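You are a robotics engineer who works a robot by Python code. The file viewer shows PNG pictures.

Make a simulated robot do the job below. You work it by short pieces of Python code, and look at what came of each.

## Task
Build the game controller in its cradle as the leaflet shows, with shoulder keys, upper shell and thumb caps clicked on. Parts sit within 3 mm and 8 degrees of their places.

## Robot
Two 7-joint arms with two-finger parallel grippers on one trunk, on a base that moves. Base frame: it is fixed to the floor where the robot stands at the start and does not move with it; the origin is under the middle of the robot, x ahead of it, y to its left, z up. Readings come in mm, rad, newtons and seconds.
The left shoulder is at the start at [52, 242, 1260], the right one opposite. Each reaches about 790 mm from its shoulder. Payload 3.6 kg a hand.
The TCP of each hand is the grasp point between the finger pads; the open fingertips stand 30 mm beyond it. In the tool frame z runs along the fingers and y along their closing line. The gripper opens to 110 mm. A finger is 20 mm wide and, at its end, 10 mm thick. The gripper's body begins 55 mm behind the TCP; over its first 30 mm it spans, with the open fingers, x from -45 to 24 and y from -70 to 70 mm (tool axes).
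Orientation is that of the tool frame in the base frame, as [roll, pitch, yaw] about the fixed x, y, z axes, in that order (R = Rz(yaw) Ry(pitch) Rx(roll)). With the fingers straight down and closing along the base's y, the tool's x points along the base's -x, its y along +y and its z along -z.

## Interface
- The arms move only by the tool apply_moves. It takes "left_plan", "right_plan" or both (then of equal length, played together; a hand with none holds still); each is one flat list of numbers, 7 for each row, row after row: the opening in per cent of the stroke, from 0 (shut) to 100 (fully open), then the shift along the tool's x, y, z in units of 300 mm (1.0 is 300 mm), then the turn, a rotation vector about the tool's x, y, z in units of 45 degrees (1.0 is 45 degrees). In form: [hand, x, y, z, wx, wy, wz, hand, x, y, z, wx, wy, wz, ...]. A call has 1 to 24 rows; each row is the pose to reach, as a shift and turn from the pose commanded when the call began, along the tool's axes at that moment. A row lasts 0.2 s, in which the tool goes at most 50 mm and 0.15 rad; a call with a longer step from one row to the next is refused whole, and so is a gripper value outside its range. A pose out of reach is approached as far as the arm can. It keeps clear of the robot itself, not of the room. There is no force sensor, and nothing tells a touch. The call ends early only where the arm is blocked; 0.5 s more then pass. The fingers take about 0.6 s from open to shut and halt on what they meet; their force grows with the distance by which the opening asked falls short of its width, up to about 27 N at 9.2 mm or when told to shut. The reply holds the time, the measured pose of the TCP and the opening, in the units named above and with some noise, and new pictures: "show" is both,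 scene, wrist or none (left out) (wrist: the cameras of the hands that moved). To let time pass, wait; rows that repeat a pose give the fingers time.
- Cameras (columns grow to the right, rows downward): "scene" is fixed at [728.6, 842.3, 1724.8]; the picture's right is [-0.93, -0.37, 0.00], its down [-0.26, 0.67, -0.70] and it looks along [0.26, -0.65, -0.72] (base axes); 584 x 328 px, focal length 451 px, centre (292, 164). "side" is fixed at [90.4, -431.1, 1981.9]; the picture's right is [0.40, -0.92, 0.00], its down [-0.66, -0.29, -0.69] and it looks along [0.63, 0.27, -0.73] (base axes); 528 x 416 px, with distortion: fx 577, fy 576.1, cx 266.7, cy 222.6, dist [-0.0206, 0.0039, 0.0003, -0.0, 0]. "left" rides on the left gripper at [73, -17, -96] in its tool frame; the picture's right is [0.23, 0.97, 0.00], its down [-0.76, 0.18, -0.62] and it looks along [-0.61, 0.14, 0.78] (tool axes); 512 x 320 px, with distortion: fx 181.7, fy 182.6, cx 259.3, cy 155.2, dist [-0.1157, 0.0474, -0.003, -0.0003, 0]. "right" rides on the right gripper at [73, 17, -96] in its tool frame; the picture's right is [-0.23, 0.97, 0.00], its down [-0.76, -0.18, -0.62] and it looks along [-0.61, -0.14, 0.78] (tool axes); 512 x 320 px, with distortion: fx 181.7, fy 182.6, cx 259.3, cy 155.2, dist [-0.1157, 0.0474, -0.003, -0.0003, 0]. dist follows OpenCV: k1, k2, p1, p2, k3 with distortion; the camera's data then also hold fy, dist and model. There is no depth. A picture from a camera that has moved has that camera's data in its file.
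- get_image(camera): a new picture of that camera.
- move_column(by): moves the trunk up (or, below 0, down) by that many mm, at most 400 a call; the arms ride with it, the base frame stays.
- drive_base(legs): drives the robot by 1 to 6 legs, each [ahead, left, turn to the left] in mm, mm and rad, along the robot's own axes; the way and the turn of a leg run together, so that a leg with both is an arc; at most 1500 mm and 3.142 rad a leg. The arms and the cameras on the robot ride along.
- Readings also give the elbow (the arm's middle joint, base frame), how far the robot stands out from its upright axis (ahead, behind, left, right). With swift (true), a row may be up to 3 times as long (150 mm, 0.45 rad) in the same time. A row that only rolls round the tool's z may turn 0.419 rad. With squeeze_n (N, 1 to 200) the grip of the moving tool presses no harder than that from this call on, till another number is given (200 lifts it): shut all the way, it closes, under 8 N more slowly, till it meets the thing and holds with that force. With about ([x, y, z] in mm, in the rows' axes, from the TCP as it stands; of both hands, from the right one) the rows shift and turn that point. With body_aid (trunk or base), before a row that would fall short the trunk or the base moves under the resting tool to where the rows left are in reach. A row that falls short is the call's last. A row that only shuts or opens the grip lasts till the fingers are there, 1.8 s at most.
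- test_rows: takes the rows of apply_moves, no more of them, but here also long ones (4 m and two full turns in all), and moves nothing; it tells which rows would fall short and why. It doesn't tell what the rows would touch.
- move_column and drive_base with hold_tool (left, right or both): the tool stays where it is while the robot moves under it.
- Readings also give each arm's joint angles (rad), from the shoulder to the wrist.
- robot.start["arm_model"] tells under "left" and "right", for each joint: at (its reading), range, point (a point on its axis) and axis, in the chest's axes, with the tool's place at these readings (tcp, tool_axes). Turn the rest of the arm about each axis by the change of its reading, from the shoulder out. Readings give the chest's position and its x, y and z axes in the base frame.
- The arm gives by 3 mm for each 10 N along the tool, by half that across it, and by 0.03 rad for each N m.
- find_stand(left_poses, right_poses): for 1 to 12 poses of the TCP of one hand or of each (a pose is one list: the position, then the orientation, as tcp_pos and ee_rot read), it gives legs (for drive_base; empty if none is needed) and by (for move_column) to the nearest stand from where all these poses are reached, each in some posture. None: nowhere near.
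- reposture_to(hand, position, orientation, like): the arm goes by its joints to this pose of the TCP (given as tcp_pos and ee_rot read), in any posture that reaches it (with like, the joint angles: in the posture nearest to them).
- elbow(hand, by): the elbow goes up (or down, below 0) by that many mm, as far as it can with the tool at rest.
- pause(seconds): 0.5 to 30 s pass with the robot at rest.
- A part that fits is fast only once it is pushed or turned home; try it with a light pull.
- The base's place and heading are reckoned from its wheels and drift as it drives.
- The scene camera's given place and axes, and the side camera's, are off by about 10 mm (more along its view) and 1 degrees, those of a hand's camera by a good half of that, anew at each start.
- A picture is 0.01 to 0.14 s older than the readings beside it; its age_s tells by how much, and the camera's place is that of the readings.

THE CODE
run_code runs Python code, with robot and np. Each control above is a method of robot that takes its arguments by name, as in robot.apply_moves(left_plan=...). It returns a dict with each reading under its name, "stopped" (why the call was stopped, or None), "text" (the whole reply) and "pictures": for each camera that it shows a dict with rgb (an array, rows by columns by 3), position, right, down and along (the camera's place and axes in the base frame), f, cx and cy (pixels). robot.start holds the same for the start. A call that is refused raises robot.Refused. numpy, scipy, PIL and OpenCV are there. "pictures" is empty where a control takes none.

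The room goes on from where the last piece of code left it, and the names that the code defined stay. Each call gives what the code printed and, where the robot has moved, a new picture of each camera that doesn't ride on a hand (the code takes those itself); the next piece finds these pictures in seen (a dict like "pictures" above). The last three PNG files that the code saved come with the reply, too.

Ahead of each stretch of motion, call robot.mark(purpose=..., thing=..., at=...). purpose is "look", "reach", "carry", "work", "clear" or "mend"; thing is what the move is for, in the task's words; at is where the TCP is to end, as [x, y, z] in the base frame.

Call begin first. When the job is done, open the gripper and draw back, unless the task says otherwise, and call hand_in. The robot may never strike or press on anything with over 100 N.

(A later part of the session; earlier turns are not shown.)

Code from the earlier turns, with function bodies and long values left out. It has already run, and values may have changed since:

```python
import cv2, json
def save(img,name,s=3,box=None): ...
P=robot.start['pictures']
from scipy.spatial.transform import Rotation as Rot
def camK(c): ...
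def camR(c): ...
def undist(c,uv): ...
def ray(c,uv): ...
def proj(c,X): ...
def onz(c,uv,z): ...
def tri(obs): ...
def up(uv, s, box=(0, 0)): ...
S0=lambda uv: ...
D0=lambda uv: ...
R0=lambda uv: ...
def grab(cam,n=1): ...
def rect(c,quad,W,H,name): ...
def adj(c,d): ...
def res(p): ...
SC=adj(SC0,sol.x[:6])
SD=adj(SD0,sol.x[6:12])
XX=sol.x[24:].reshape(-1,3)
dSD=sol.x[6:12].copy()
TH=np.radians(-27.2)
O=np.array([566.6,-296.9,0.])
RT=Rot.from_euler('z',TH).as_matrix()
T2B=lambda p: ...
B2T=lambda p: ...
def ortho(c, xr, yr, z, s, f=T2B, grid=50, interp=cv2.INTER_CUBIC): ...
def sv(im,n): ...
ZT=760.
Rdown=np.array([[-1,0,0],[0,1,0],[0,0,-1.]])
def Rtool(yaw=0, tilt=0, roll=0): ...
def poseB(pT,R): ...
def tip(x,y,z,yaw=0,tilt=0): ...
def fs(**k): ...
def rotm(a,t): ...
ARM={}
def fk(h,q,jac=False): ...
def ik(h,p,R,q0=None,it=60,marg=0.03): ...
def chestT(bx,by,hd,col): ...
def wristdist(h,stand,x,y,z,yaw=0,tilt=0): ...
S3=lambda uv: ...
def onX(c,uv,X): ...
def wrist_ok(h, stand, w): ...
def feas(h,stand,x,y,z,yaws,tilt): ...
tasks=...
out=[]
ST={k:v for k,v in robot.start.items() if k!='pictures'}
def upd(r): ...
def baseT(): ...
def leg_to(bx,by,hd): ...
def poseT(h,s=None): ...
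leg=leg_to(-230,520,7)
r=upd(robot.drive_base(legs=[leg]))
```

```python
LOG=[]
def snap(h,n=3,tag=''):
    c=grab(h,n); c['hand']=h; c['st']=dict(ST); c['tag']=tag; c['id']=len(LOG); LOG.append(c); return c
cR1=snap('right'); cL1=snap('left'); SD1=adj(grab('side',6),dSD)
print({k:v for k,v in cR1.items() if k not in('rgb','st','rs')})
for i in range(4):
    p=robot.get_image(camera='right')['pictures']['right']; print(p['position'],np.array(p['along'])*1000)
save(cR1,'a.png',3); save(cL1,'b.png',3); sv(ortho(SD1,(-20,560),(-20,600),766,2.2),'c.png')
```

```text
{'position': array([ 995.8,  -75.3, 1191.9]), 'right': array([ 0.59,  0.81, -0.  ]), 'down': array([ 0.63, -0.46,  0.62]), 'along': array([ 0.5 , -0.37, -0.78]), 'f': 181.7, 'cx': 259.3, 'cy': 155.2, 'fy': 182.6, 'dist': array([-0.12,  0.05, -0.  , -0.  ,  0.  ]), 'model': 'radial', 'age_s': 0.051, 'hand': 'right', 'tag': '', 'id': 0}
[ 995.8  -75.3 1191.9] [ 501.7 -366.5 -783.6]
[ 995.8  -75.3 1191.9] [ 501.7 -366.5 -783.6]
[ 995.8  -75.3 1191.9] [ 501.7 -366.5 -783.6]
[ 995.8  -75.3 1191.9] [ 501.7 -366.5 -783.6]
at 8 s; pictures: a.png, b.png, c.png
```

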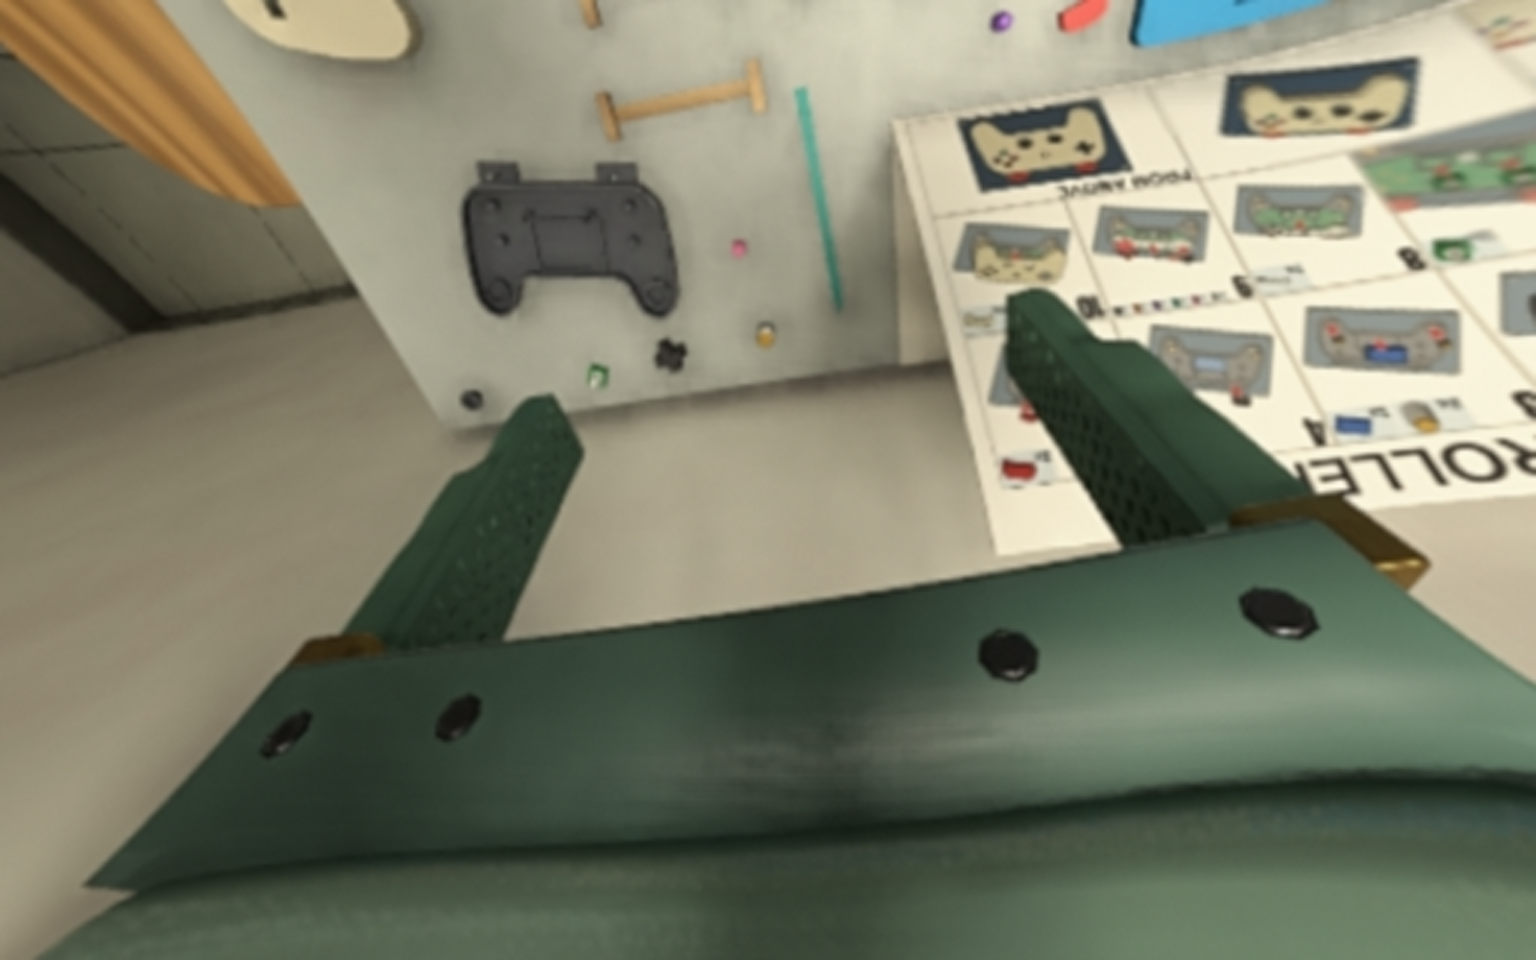

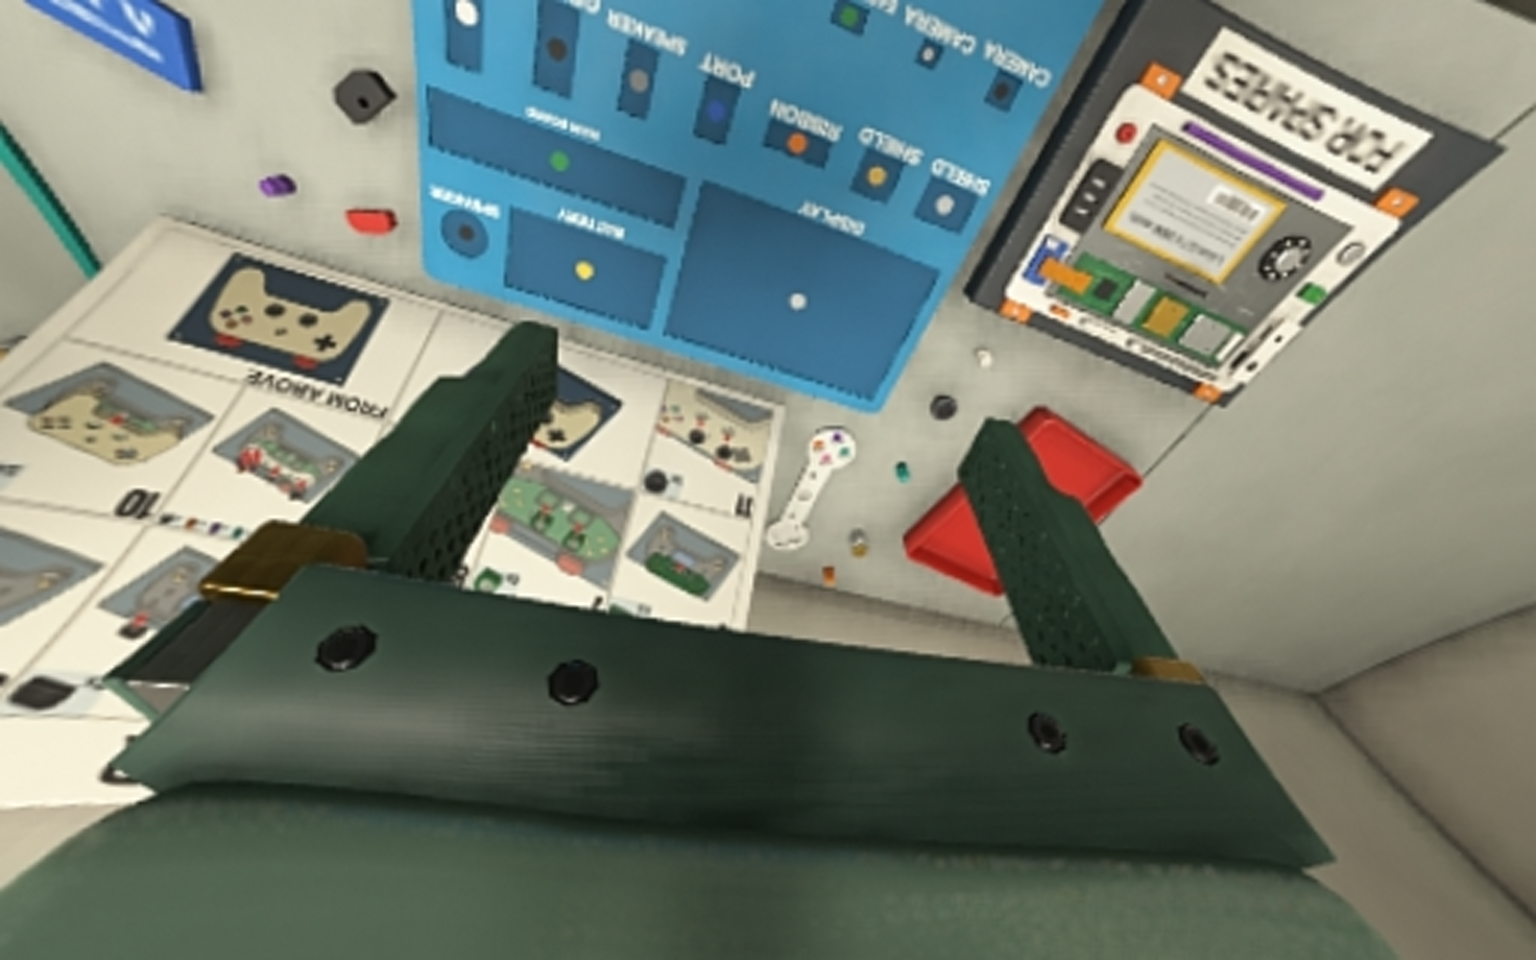

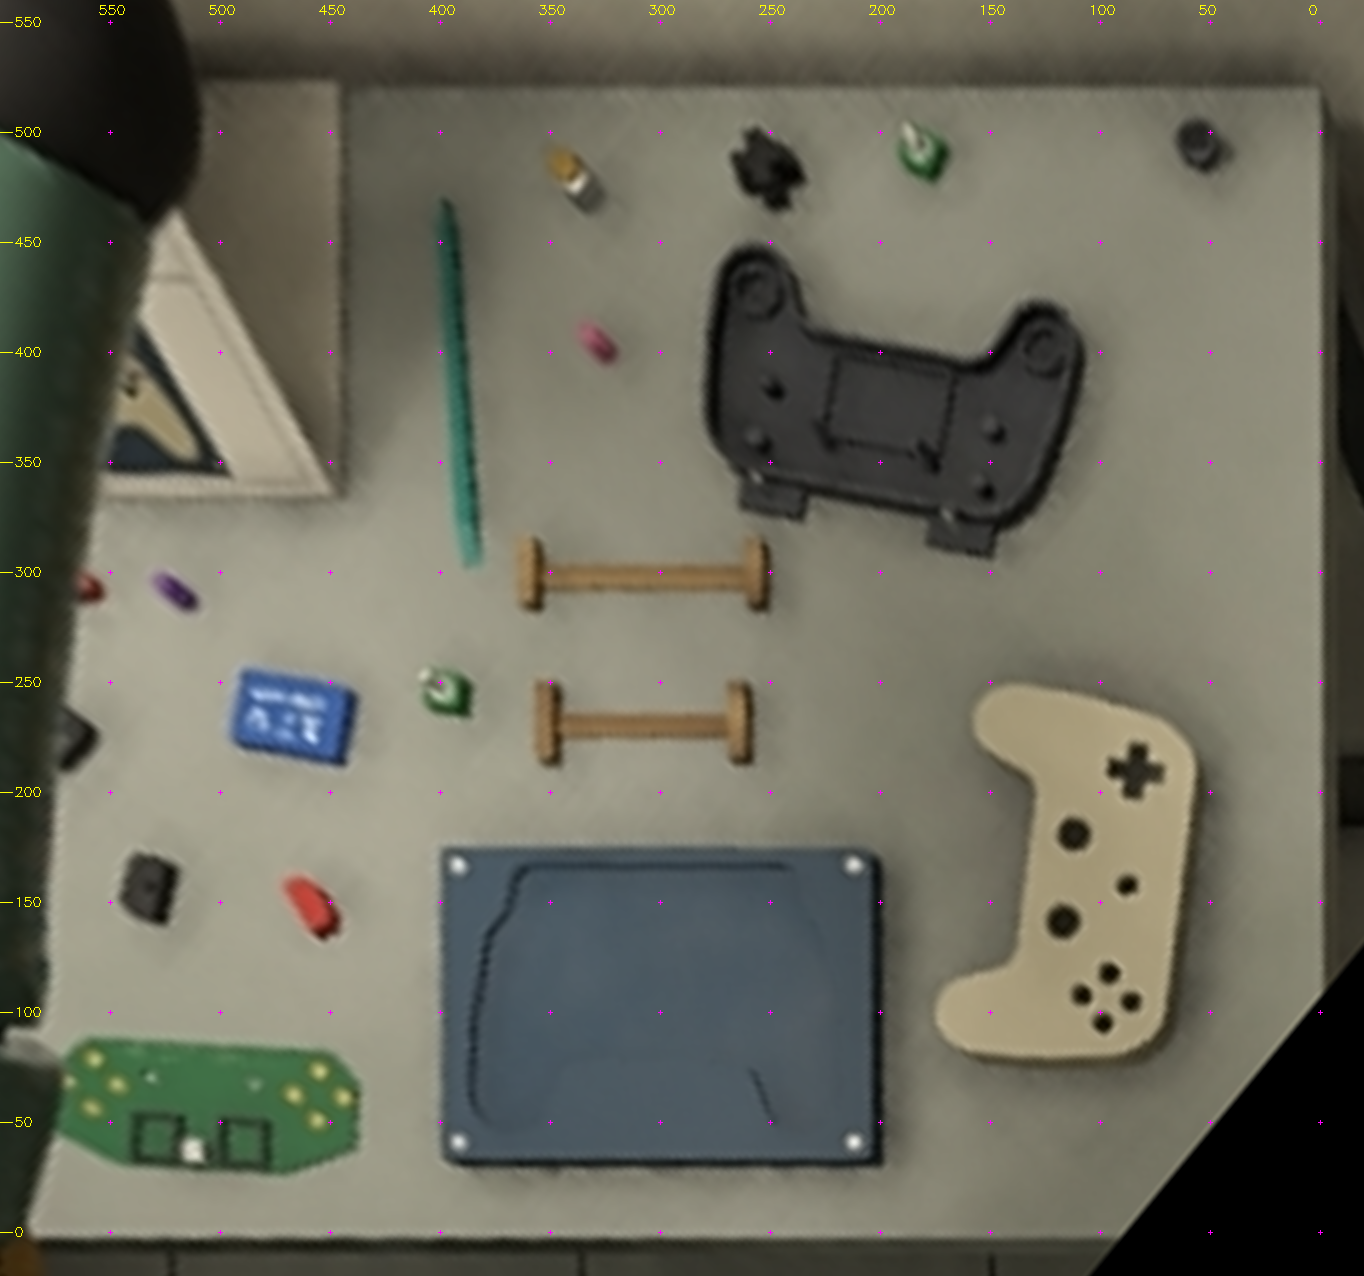

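```python
np.set_printoptions(precision=3)
def camtool(c,s,h):
    R=Rot.from_euler('xyz',s[h+'_ee_rot']).as_matrix(); p=np.array(s[h+'_tcp_pos'])
    return R.T@(np.array(c['position'])-p), R.T@camR(c)
for c,s,h in((P['right'],robot.start,'right'),(cR1,ST,'right'),(P['left'],robot.start,'left'),(cL1,ST,'left')):
    p,R=camtool(c,s,h); print(h,p,Rot.from_matrix(R).as_rotvec(degrees=True))
for s in (robot.start,ST):
  Rc=np.array(s['chest axes']).T; pc=np.array(s['chest position'])
  for h in('left','right'):
    p,R=fk(h,s[h+'_joint angles']); print(Rc@p+pc-s[h+'_tcp_pos'])
sv(ortho(cR1,(250,560),(-20,600),766,2.2),'a.png'); sv(ortho(cL1,(100,560),(440,1100),766,2.2),'b.png')
```

```text
right [ 73.479  17.731 -97.016] [-27.338 -34.628  98.796]
right [ 72.525  17.228 -95.145] [-27.277 -34.603  98.758]
left [ 71.328 -17.934 -95.654] [-32.584 -25.623  73.903]
left [ 73.038 -17.957 -96.965] [-32.443 -25.826  73.82 ]
[-1.114 -0.989  2.302]
[-1.786 -0.849  1.873]
[-0.241  0.42   1.824]
[ 0.731  1.252 -0.097]
at 8 s; pictures: a.png, b.png
```

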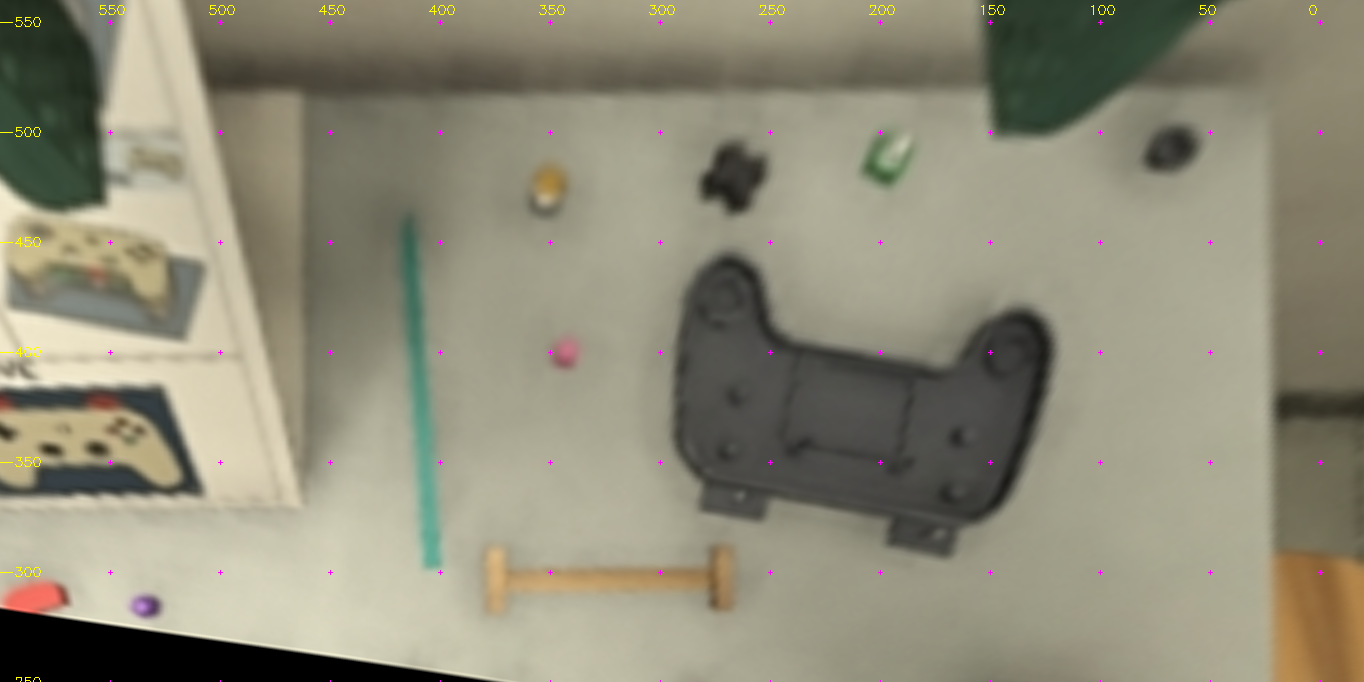

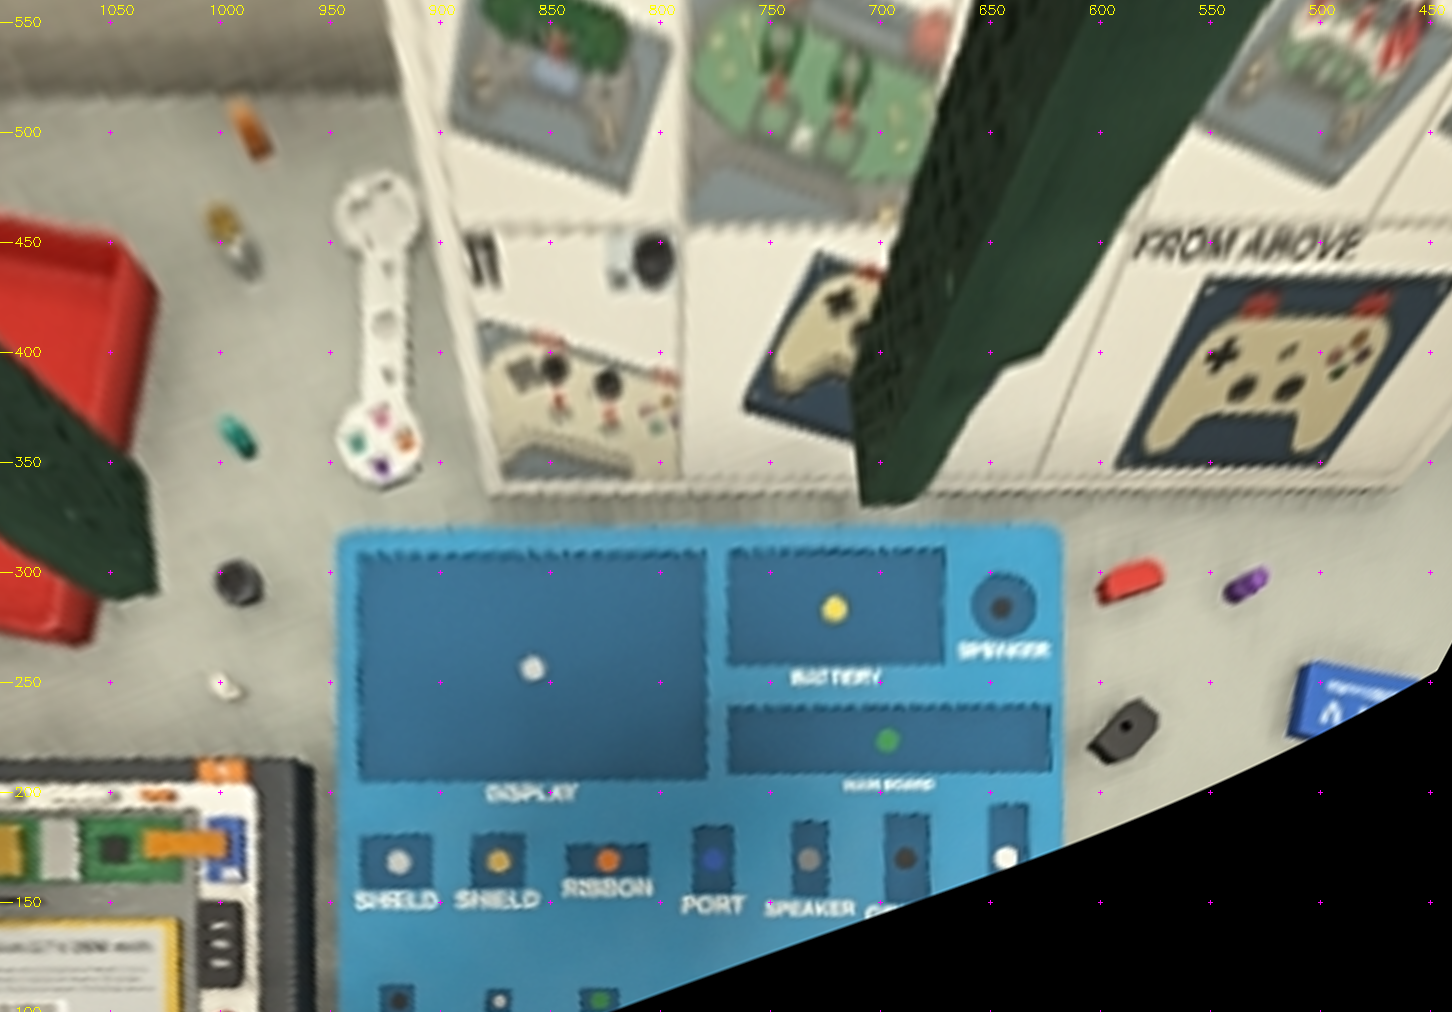

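```python
# keep all cameras in table coordinates from here on
def toT(c):
    c=dict(c); c['position']=B2T(c['position'])
    for k in('right','down','along'): c[k]=RT.T@np.array(c[k])
    return c
SCT=toT(SC); SDT=toT(SD1); SDT0=toT(SD)
def setframe(dx,dy,dth_deg=0,about=(0,0)):
    # things now appear at R(dth)(p-about)+about+d : move the frame so that they appear at p
    global O,TH,RT
    Rz=Rot.from_euler('z',dth_deg,degrees=True).as_matrix(); a=np.array([about[0],about[1],0.])
    O=T2B(a+np.array([dx,dy,0])-Rz@a); TH=TH+np.radians(dth_deg); RT=Rot.from_euler('z',TH).as_matrix()
setframe(-2.5,16)
ident=lambda p:p
MOUNT={'right':None,'left':None}
robot.mark(purpose='reach',thing='lower shell',at=list(T2B([356,366,946])))
r=upd(robot.move_column(by=-150,hold_tool='left')); print(r['text'])
print(baseT(),poseT('left')[0],poseT('right')[0])
cR2=snap('right'); save(cR2,'a.png',3)
print(camtool(cR2,ST,'right')[0])
```

```text
clock: 10.5
left_tcp_pos: [1122.9, 345.1, 1017.3]
left_ee_rot: [3.141, 0.0, 2.791]
left_opening: 109.9
left_joint angles: [1.796, 0.897, -1.237, 1.95, 2.608, -2.402, 1.984]
left_elbow: [1053.4, 610.0, 1116.3]
right_tcp_pos: [1056.3, -119.6, 946.2]
right_ee_rot: [3.141, 0.0, 2.741]
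right_opening: 110.0
right_joint angles: [2.077, 0.653, -1.899, 1.539, -1.866, 1.714, -2.786]
right_elbow: [789.5, -224.3, 1172.5]
trunk travel left (down, up): [-225.0, 538.0]
robot x, y, heading: [595.5, 280.8, -0.351]
stands out: [621.0, 320.0, 540.0, 484.0]
chest position: [672.9, 254.0, 1112.1]
chest axes: [[0.9149, -0.3365, -0.2229], [0.3451, 0.9385, -0.0001], [0.2092, -0.0769, 0.9748]]
(np.float64(-235.86133927368914), np.float64(511.0259689423788), np.float64(7.089181390908106)) [ 203.825  809.289 1017.3  ] [357.004 365.534 946.2  ]
[ 74.222  16.843 -97.09 ]
at 10 s; pictures: scene, side, a.png
```

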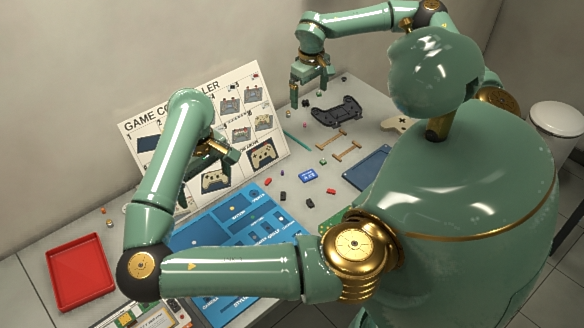

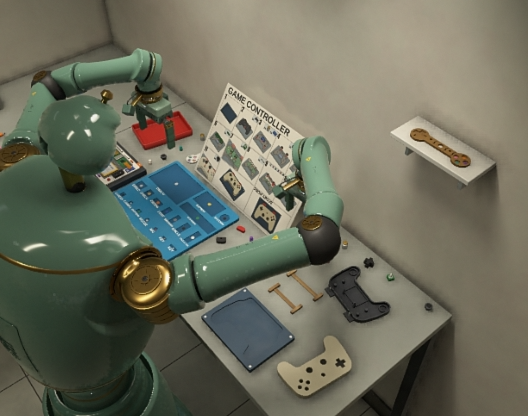

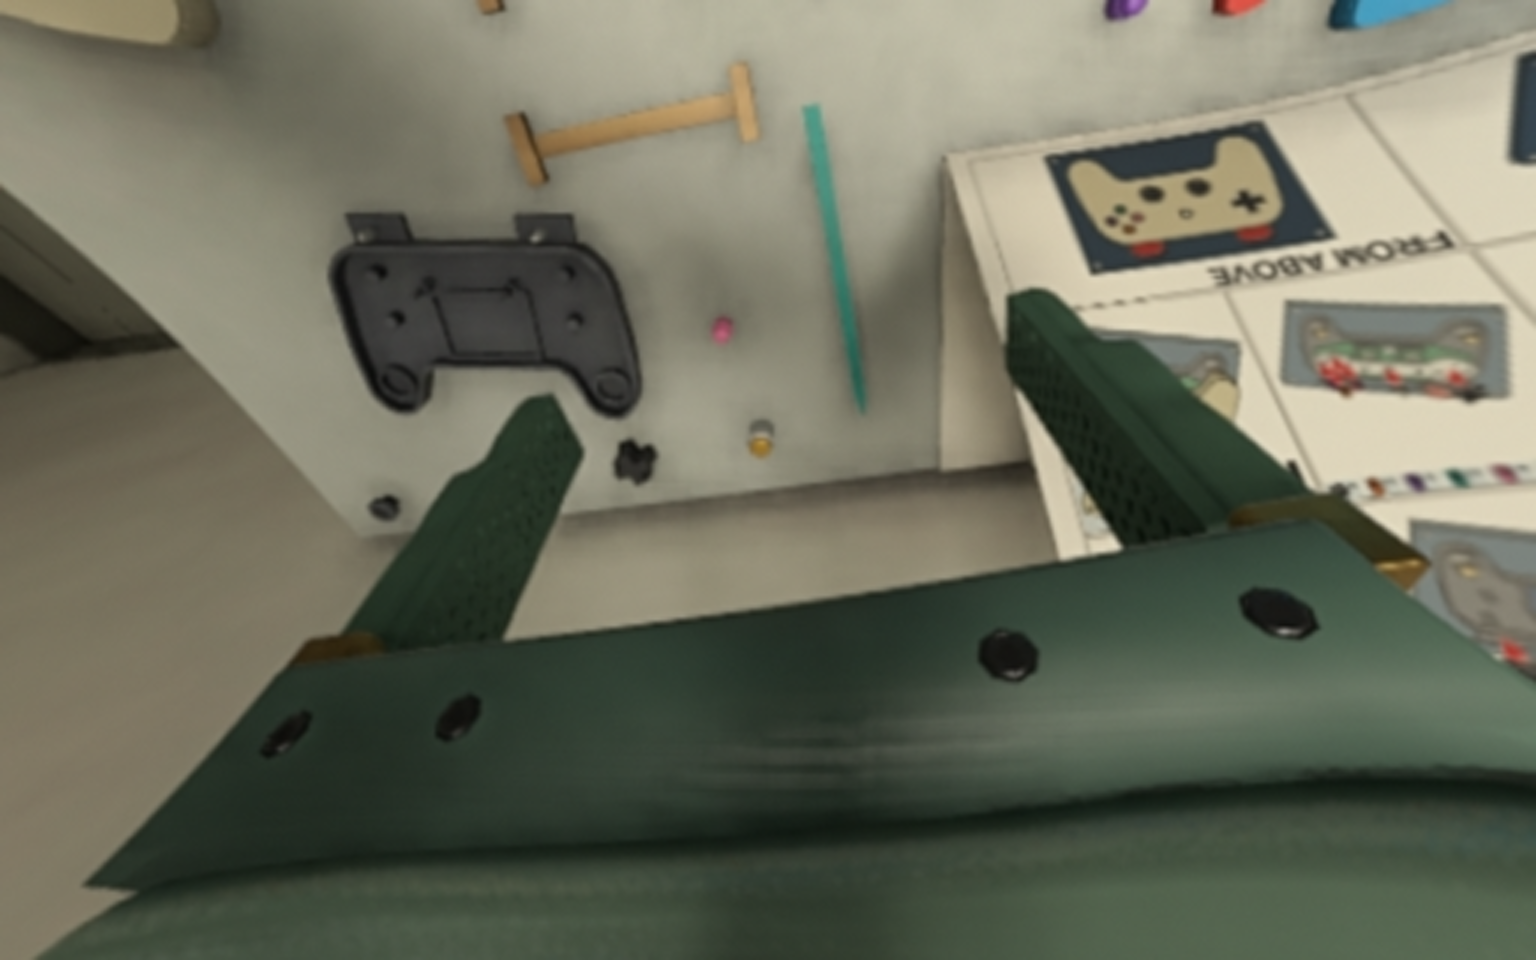

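```python
MS={'right':[],'left':[]}
for c,s,h in((P['right'],robot.start,'right'),(cR1,cR1['st'],'right'),(cR2,cR2['st'],'right'),(P['left'],robot.start,'left'),(cL1,cL1['st'],'left')):
    MS[h].append(camtool(c,s,h))
def nominal(h):
    # mirror-symmetric mounts: pool both hands
    My=np.diag([1,-1,1.]); Mx=np.diag([-1,1,1.])
    L=[(p,R) for p,R in MS['right']]+[(My@p,My@R@Mx) for p,R in MS['left']]
    p=np.mean([a for a,b in L],0); R=Rot.from_matrix(np.array([b for a,b in L])).mean().as_matrix()
    return (p,R) if h=='right' else (My@p,My@R@Mx)
NOM={h:nominal(h) for h in MS}
print(NOM)
DM={'right':np.zeros(6),'left':np.zeros(6)}   # mount correction, in tool axes
def handpose(c):  # base frame, from the camera's data
    p,R=NOM[c['hand']]; Rt=camR(c)@R.T; return np.array(c['position'])-Rt@p,Rt
def camfrom(c,p,R,dm=None):
    h=c['hand']; dm=DM[h] if dm is None else dm; c=dict(c)
    c['position']=p+R@(NOM[h][0]+dm[:3]); c['right'],c['down'],c['along']=(R@Rot.from_rotvec(dm[3:]).as_matrix()@NOM[h][1]).T
    return c
def cal(c): return camfrom(c,c['p'],c['R'])
def fixup(c):
    c['pB'],c['RB']=handpose(c); c['p']=B2T(c['pB']); c['R']=RT.T@c['RB']; return c
for c in LOG: fixup(c)
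def par(p,R,yaw0=0):
    y,r,t=Rot.from_matrix(R@Rdown.T).as_euler('ZXY',degrees=True); y+=360*np.round((yaw0-y)/360)
    return np.r_[p+30*R[:,2],y,-t,r]
def unpar(v):
    R=Rtool(v[3],v[4],v[5]); return np.array(v[:3])-30*R[:,2],R
CUR={'right':par(*poseT('right')),'left':par(*poseT('left'))}; CMD={h:CUR[h].copy() for h in CUR}; OPEN={'right':110.,'left':110.}
def snap(h,n=3,tag=''):
    c=grab(h,n); c.pop('rs'); c['hand']=h; c['st']=dict(ST); c['tag']=tag; c['id']=len(LOG); LOG.append(c); fixup(c)
    CUR[h]=par(c['p'],c['R'],CMD[h][3]); c['par']=CUR[h].copy(); c['open']=ST[h+'_opening']
    return cal(c)
def W(x=None,y=None,z=None,yaw=None,tilt=None,roll=None,o=None,v=42,w=7.5,dx=0,dy=0,dz=0,dyaw=0,T=0):
    return dict(a=[x,y,z,yaw,tilt,roll,o],v=v,w=w,d=np.array([dx,dy,dz,dyaw,0,0,0.]),T=T)
def plan(h,wps,start,tb=1.5):
    pts=[np.r_[start,OPEN[h]]]; ts=[0.]
    for w in wps:
        q=np.array([pts[-1][i] if a is None else a for i,a in enumerate(w['a'])],float)+w['d']
        (p0,R0),(p1,R1)=unpar(pts[-1]),unpar(q)
        ang=np.linalg.norm(q[3:6]-pts[-1][3:6])
        d=max(np.linalg.norm(p1-p0)/w['v'],np.linalg.norm(q[:3]-pts[-1][:3])/w['v'],ang/w['w'],w['T'],1e-3)
        pts.append(q); ts.append(ts[-1]+d)
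    return np.array(pts),np.array(ts),tb
def sample(pl,N=None):
    pts,ts,tb=pl; Tt=ts[-1]+tb; n=max(1,int(np.ceil(Tt-1e-6))); 
    tt=np.arange(1,n+1)*Tt/n; off=np.linspace(-tb,0,15)
    out=np.array([[np.interp(t+off,ts,pts[:,k]).mean() for k in range(7)] for t in tt]); out[-1]=pts[-1]
    if N and N>n: out=np.r_[out,np.tile(out[-1],(N-n,1))]
    return out
def rows(start,seq):
    p0,R0=unpar(start); out=[]
    for v in seq:
        p,R=unpar(v); out+=[float(np.clip(v[6]/1.1,0,100))]+list(R0.T@(p-p0)/300)+list(Rot.from_matrix(R0.T@R).as_rotvec()/(np.pi/4))
    return [float(a) for a in out]
def test(h,wps,base='meas'):
    s=CUR[h] if base=='meas' else CMD[h]; seq=sample(plan(h,wps,s))
    if len(seq)>24: seq=seq[np.unique(np.linspace(0,len(seq)-1,24).round().astype(int))]
    r=robot.test_rows(**{h+'_plan':rows(s,seq)}); print(h,len(seq),r['text']); return r
def go(right=None,left=None,base='meas',tb=1.5,n=3,tag='',**kw):
    hs={h:w for h,w in(('right',right),('left',left)) if w}
    s={h:(CUR[h] if base=='meas' else CMD[h]).copy() for h in hs}
    pls={h:plan(h,hs[h],s[h],tb) for h in hs}; N=max(len(sample(p)) for p in pls.values())
    seq={h:sample(pls[h],N) for h in hs}
    k=int(np.ceil(N/24)); cuts=np.linspace(0,N,k+1).round().astype(int)
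    for a,b in zip(cuts[:-1],cuts[1:]):
        r=upd(robot.apply_moves(**{h+'_plan':rows(s[h],seq[h][a:b]) for h in hs},**kw))
        for h in hs: s[h]=seq[h][b-1][:6]; CMD[h]=s[h].copy(); OPEN[h]=seq[h][b-1][6]
        if r.get('stopped'): print(r['text']); break
    cs=[]
    for h in hs:
        c=snap(h,n,tag); cs.append(c); MS[h].append(camtool(LOG[-1],ST,h))
        print('%s #%d t=%.1f rows=%d at'%(h,c['id'],ST['clock'],N),np.round(CUR[h],2),'err',np.round(CUR[h]-CMD[h],2),'open',ST[h+'_opening'],'q',np.round(ST[h+'_joint angles'],2),'chz',ST['chest position'][2])
    return cs[0] if len(cs)==1 else cs
def mark(purpose,thing,tipT,R=None):
    p=np.array(tipT[:3],float)-30*(Rtool(*tipT[3:6])[:,2] if len(tipT)>3 else np.array([0,0,-1.]))
    robot.mark(purpose=purpose,thing=thing,at=[float(a) for a in T2B(p)])
np.set_printoptions(precision=2)
snap('left',1); snap('right',1); print(CUR)
test('left',[W(400,760,945,0,38,0)])
test('left',[W(400,760,945,0,38,0),W(y=600)])
test('right',[W(375,195,860,-10,0,0)])
```

```text
{'right': (array([ 72.918,  17.539, -96.374]), array([[-0.227, -0.762, -0.607],
       [ 0.974, -0.177, -0.142],
       [ 0.001, -0.623,  0.782]])), 'left': (array([ 72.918, -17.539, -96.374]), array([[ 0.227, -0.762, -0.607],
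       [ 0.974,  0.177,  0.142],
       [-0.001, -0.623,  0.782]]))}
{'right': array([355.89, 365.  , 916.97,   4.27,   0.07,   0.12]), 'left': array([204.38, 810.26, 986.86,   7.06,   0.04,  -0.06])}
left 7 every row is in reach
left 11 every row is in reach
right 6 every row is in reach
at 10 s; pictures: scene, side
```

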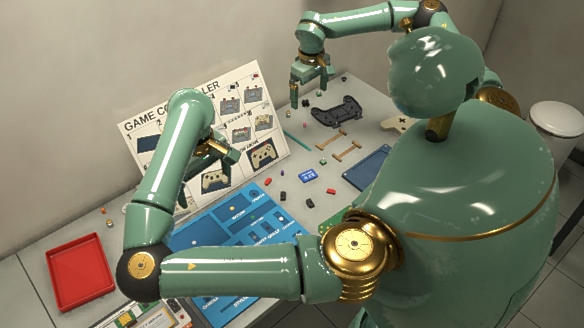

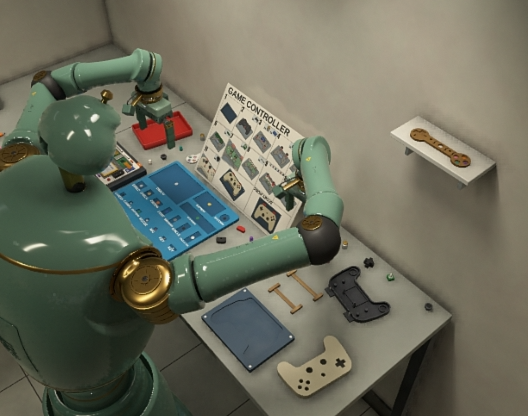

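```python
mark('look','leaflet',[398,735,950,0,38,0])
cL2=go(left=[W(398,735,950,0,38,0)])
LE0=np.array([336.2,863.,762.9]); LEu=np.array([0,-1.,0]); LEv=np.array([146.5,0,261.6]); LEv/=np.linalg.norm(LEv)
def leaf(c,ur=(0,417),vr=(0,300),s=4):
    uu,vv=np.meshgrid(np.arange(ur[0],ur[1],1/s),np.arange(vr[1],vr[0],-1/s))
    uv=proj(c,LE0+uu.reshape(-1,1)*LEu+vv.reshape(-1,1)*LEv).astype(np.float32)
    return cv2.remap(c['rgb'],uv[:,0].reshape(uu.shape),uv[:,1].reshape(uu.shape),cv2.INTER_LANCZOS4)
sv(leaf(cL2),'a.png')
```

```text
left #5 t=12.5 rows=7 at [397.15 733.03 950.16  -0.05  38.12   0.23] err [-0.85 -1.97  0.16 -0.05  0.12  0.23] open 109.9 q [ 1.34  0.49 -0.89  1.77  1.35 -1.98  1.43] chz 1110.9
at 13 s; pictures: scene, side, a.png
```

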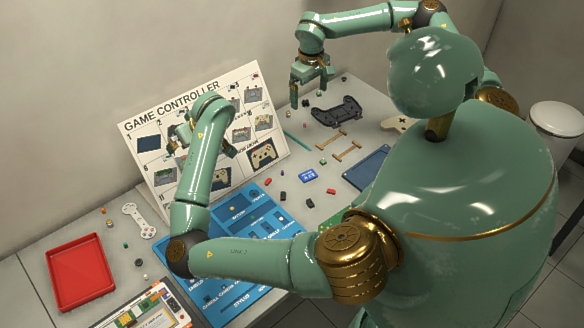

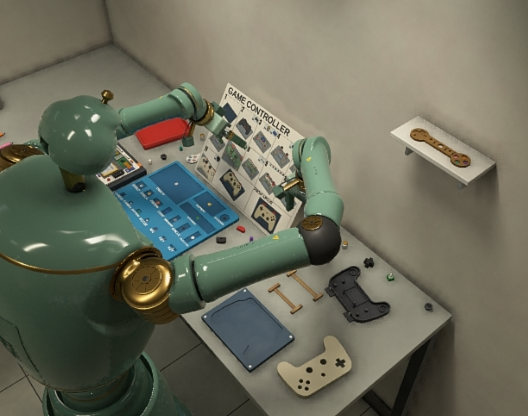

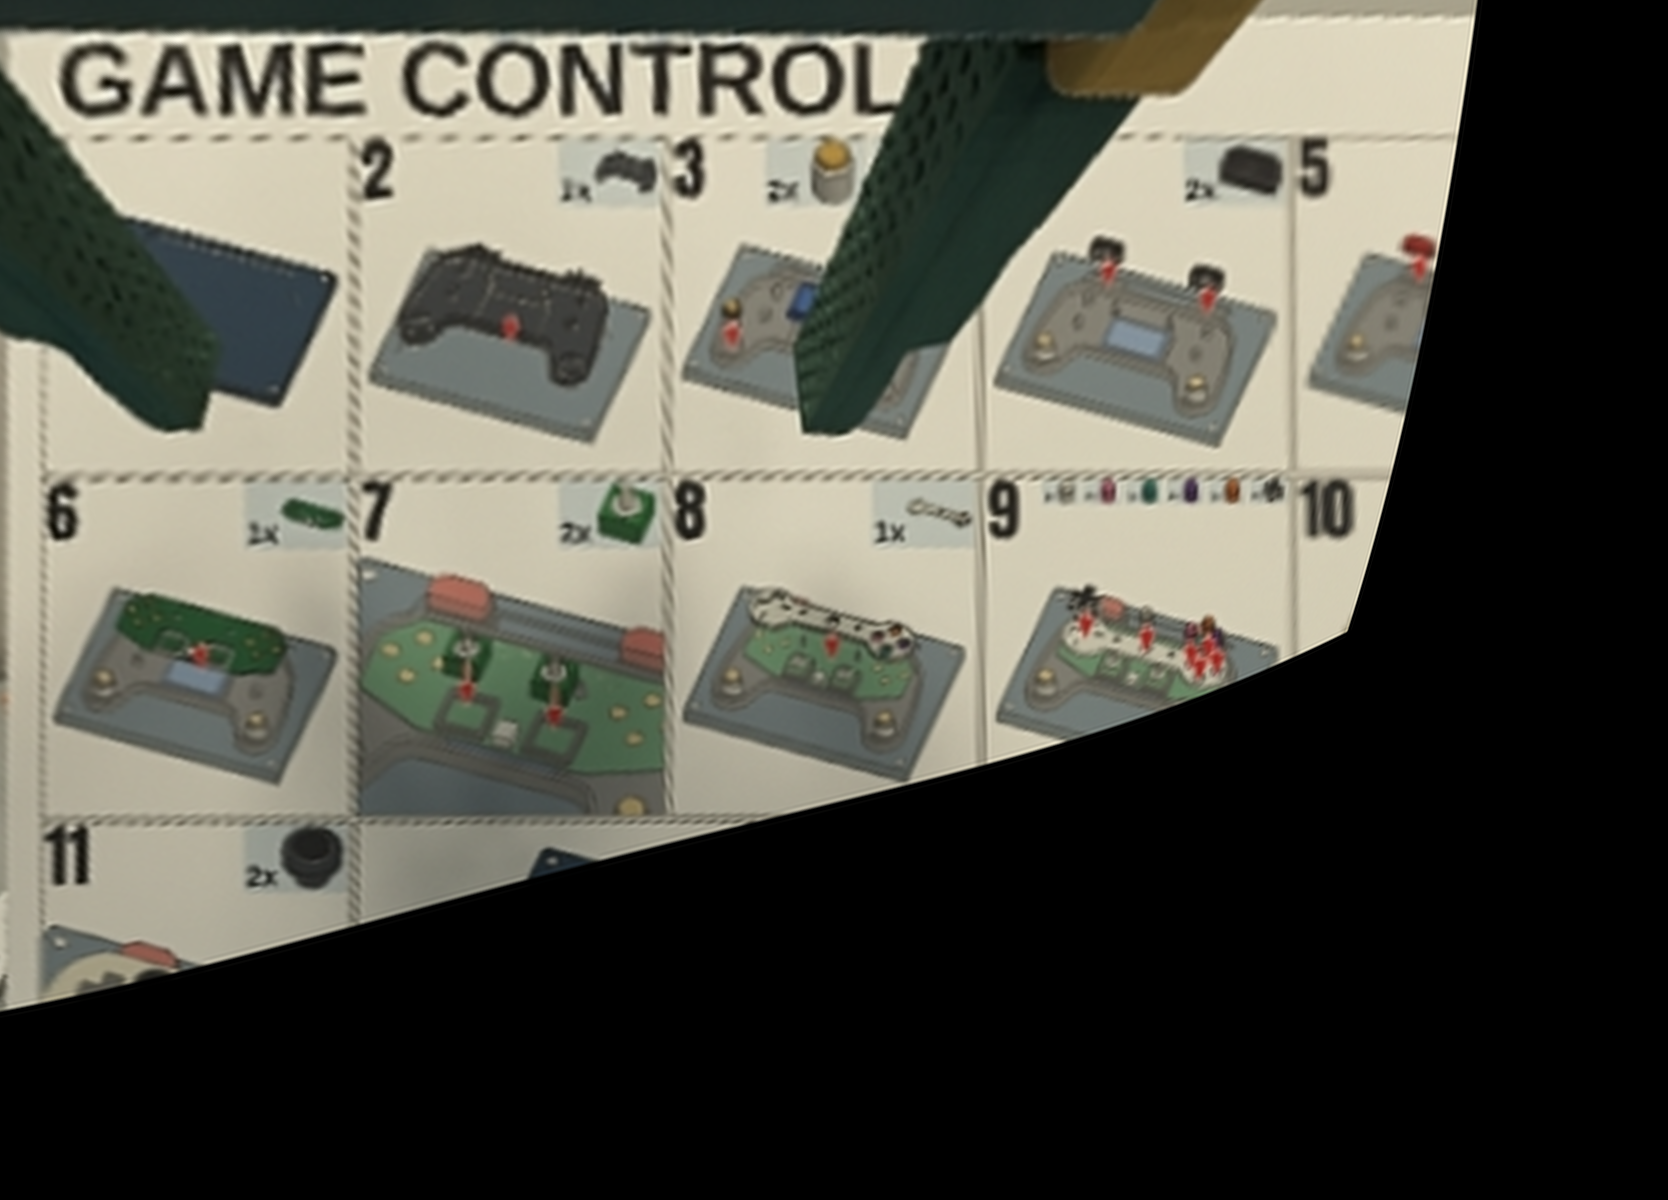

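```python
mark('look','leaflet',[415,590,958,0,38,0])
cL3=go(left=[W(415,590,958,0,38,0)])
sv(leaf(cL3,(160,417),(90,280),6),'a.png'); sv(leaf(cL2,(0,260),(90,280),6),'b.png'); sv(leaf(cal(LOG[2]),(230,417),(0,120),6),'c.png')
```

```text
left #6 t=14.1 rows=5 at [417.42 593.37 958.34  -0.    37.56  -0.15] err [ 2.42  3.37  0.34 -0.   -0.44 -0.15] open 109.9 q [ 1.46  0.12 -1.02  1.5   1.27 -2.04  1.6 ] chz 1110.9
at 14 s; pictures: scene, side, a.png, b.png, c.png
```

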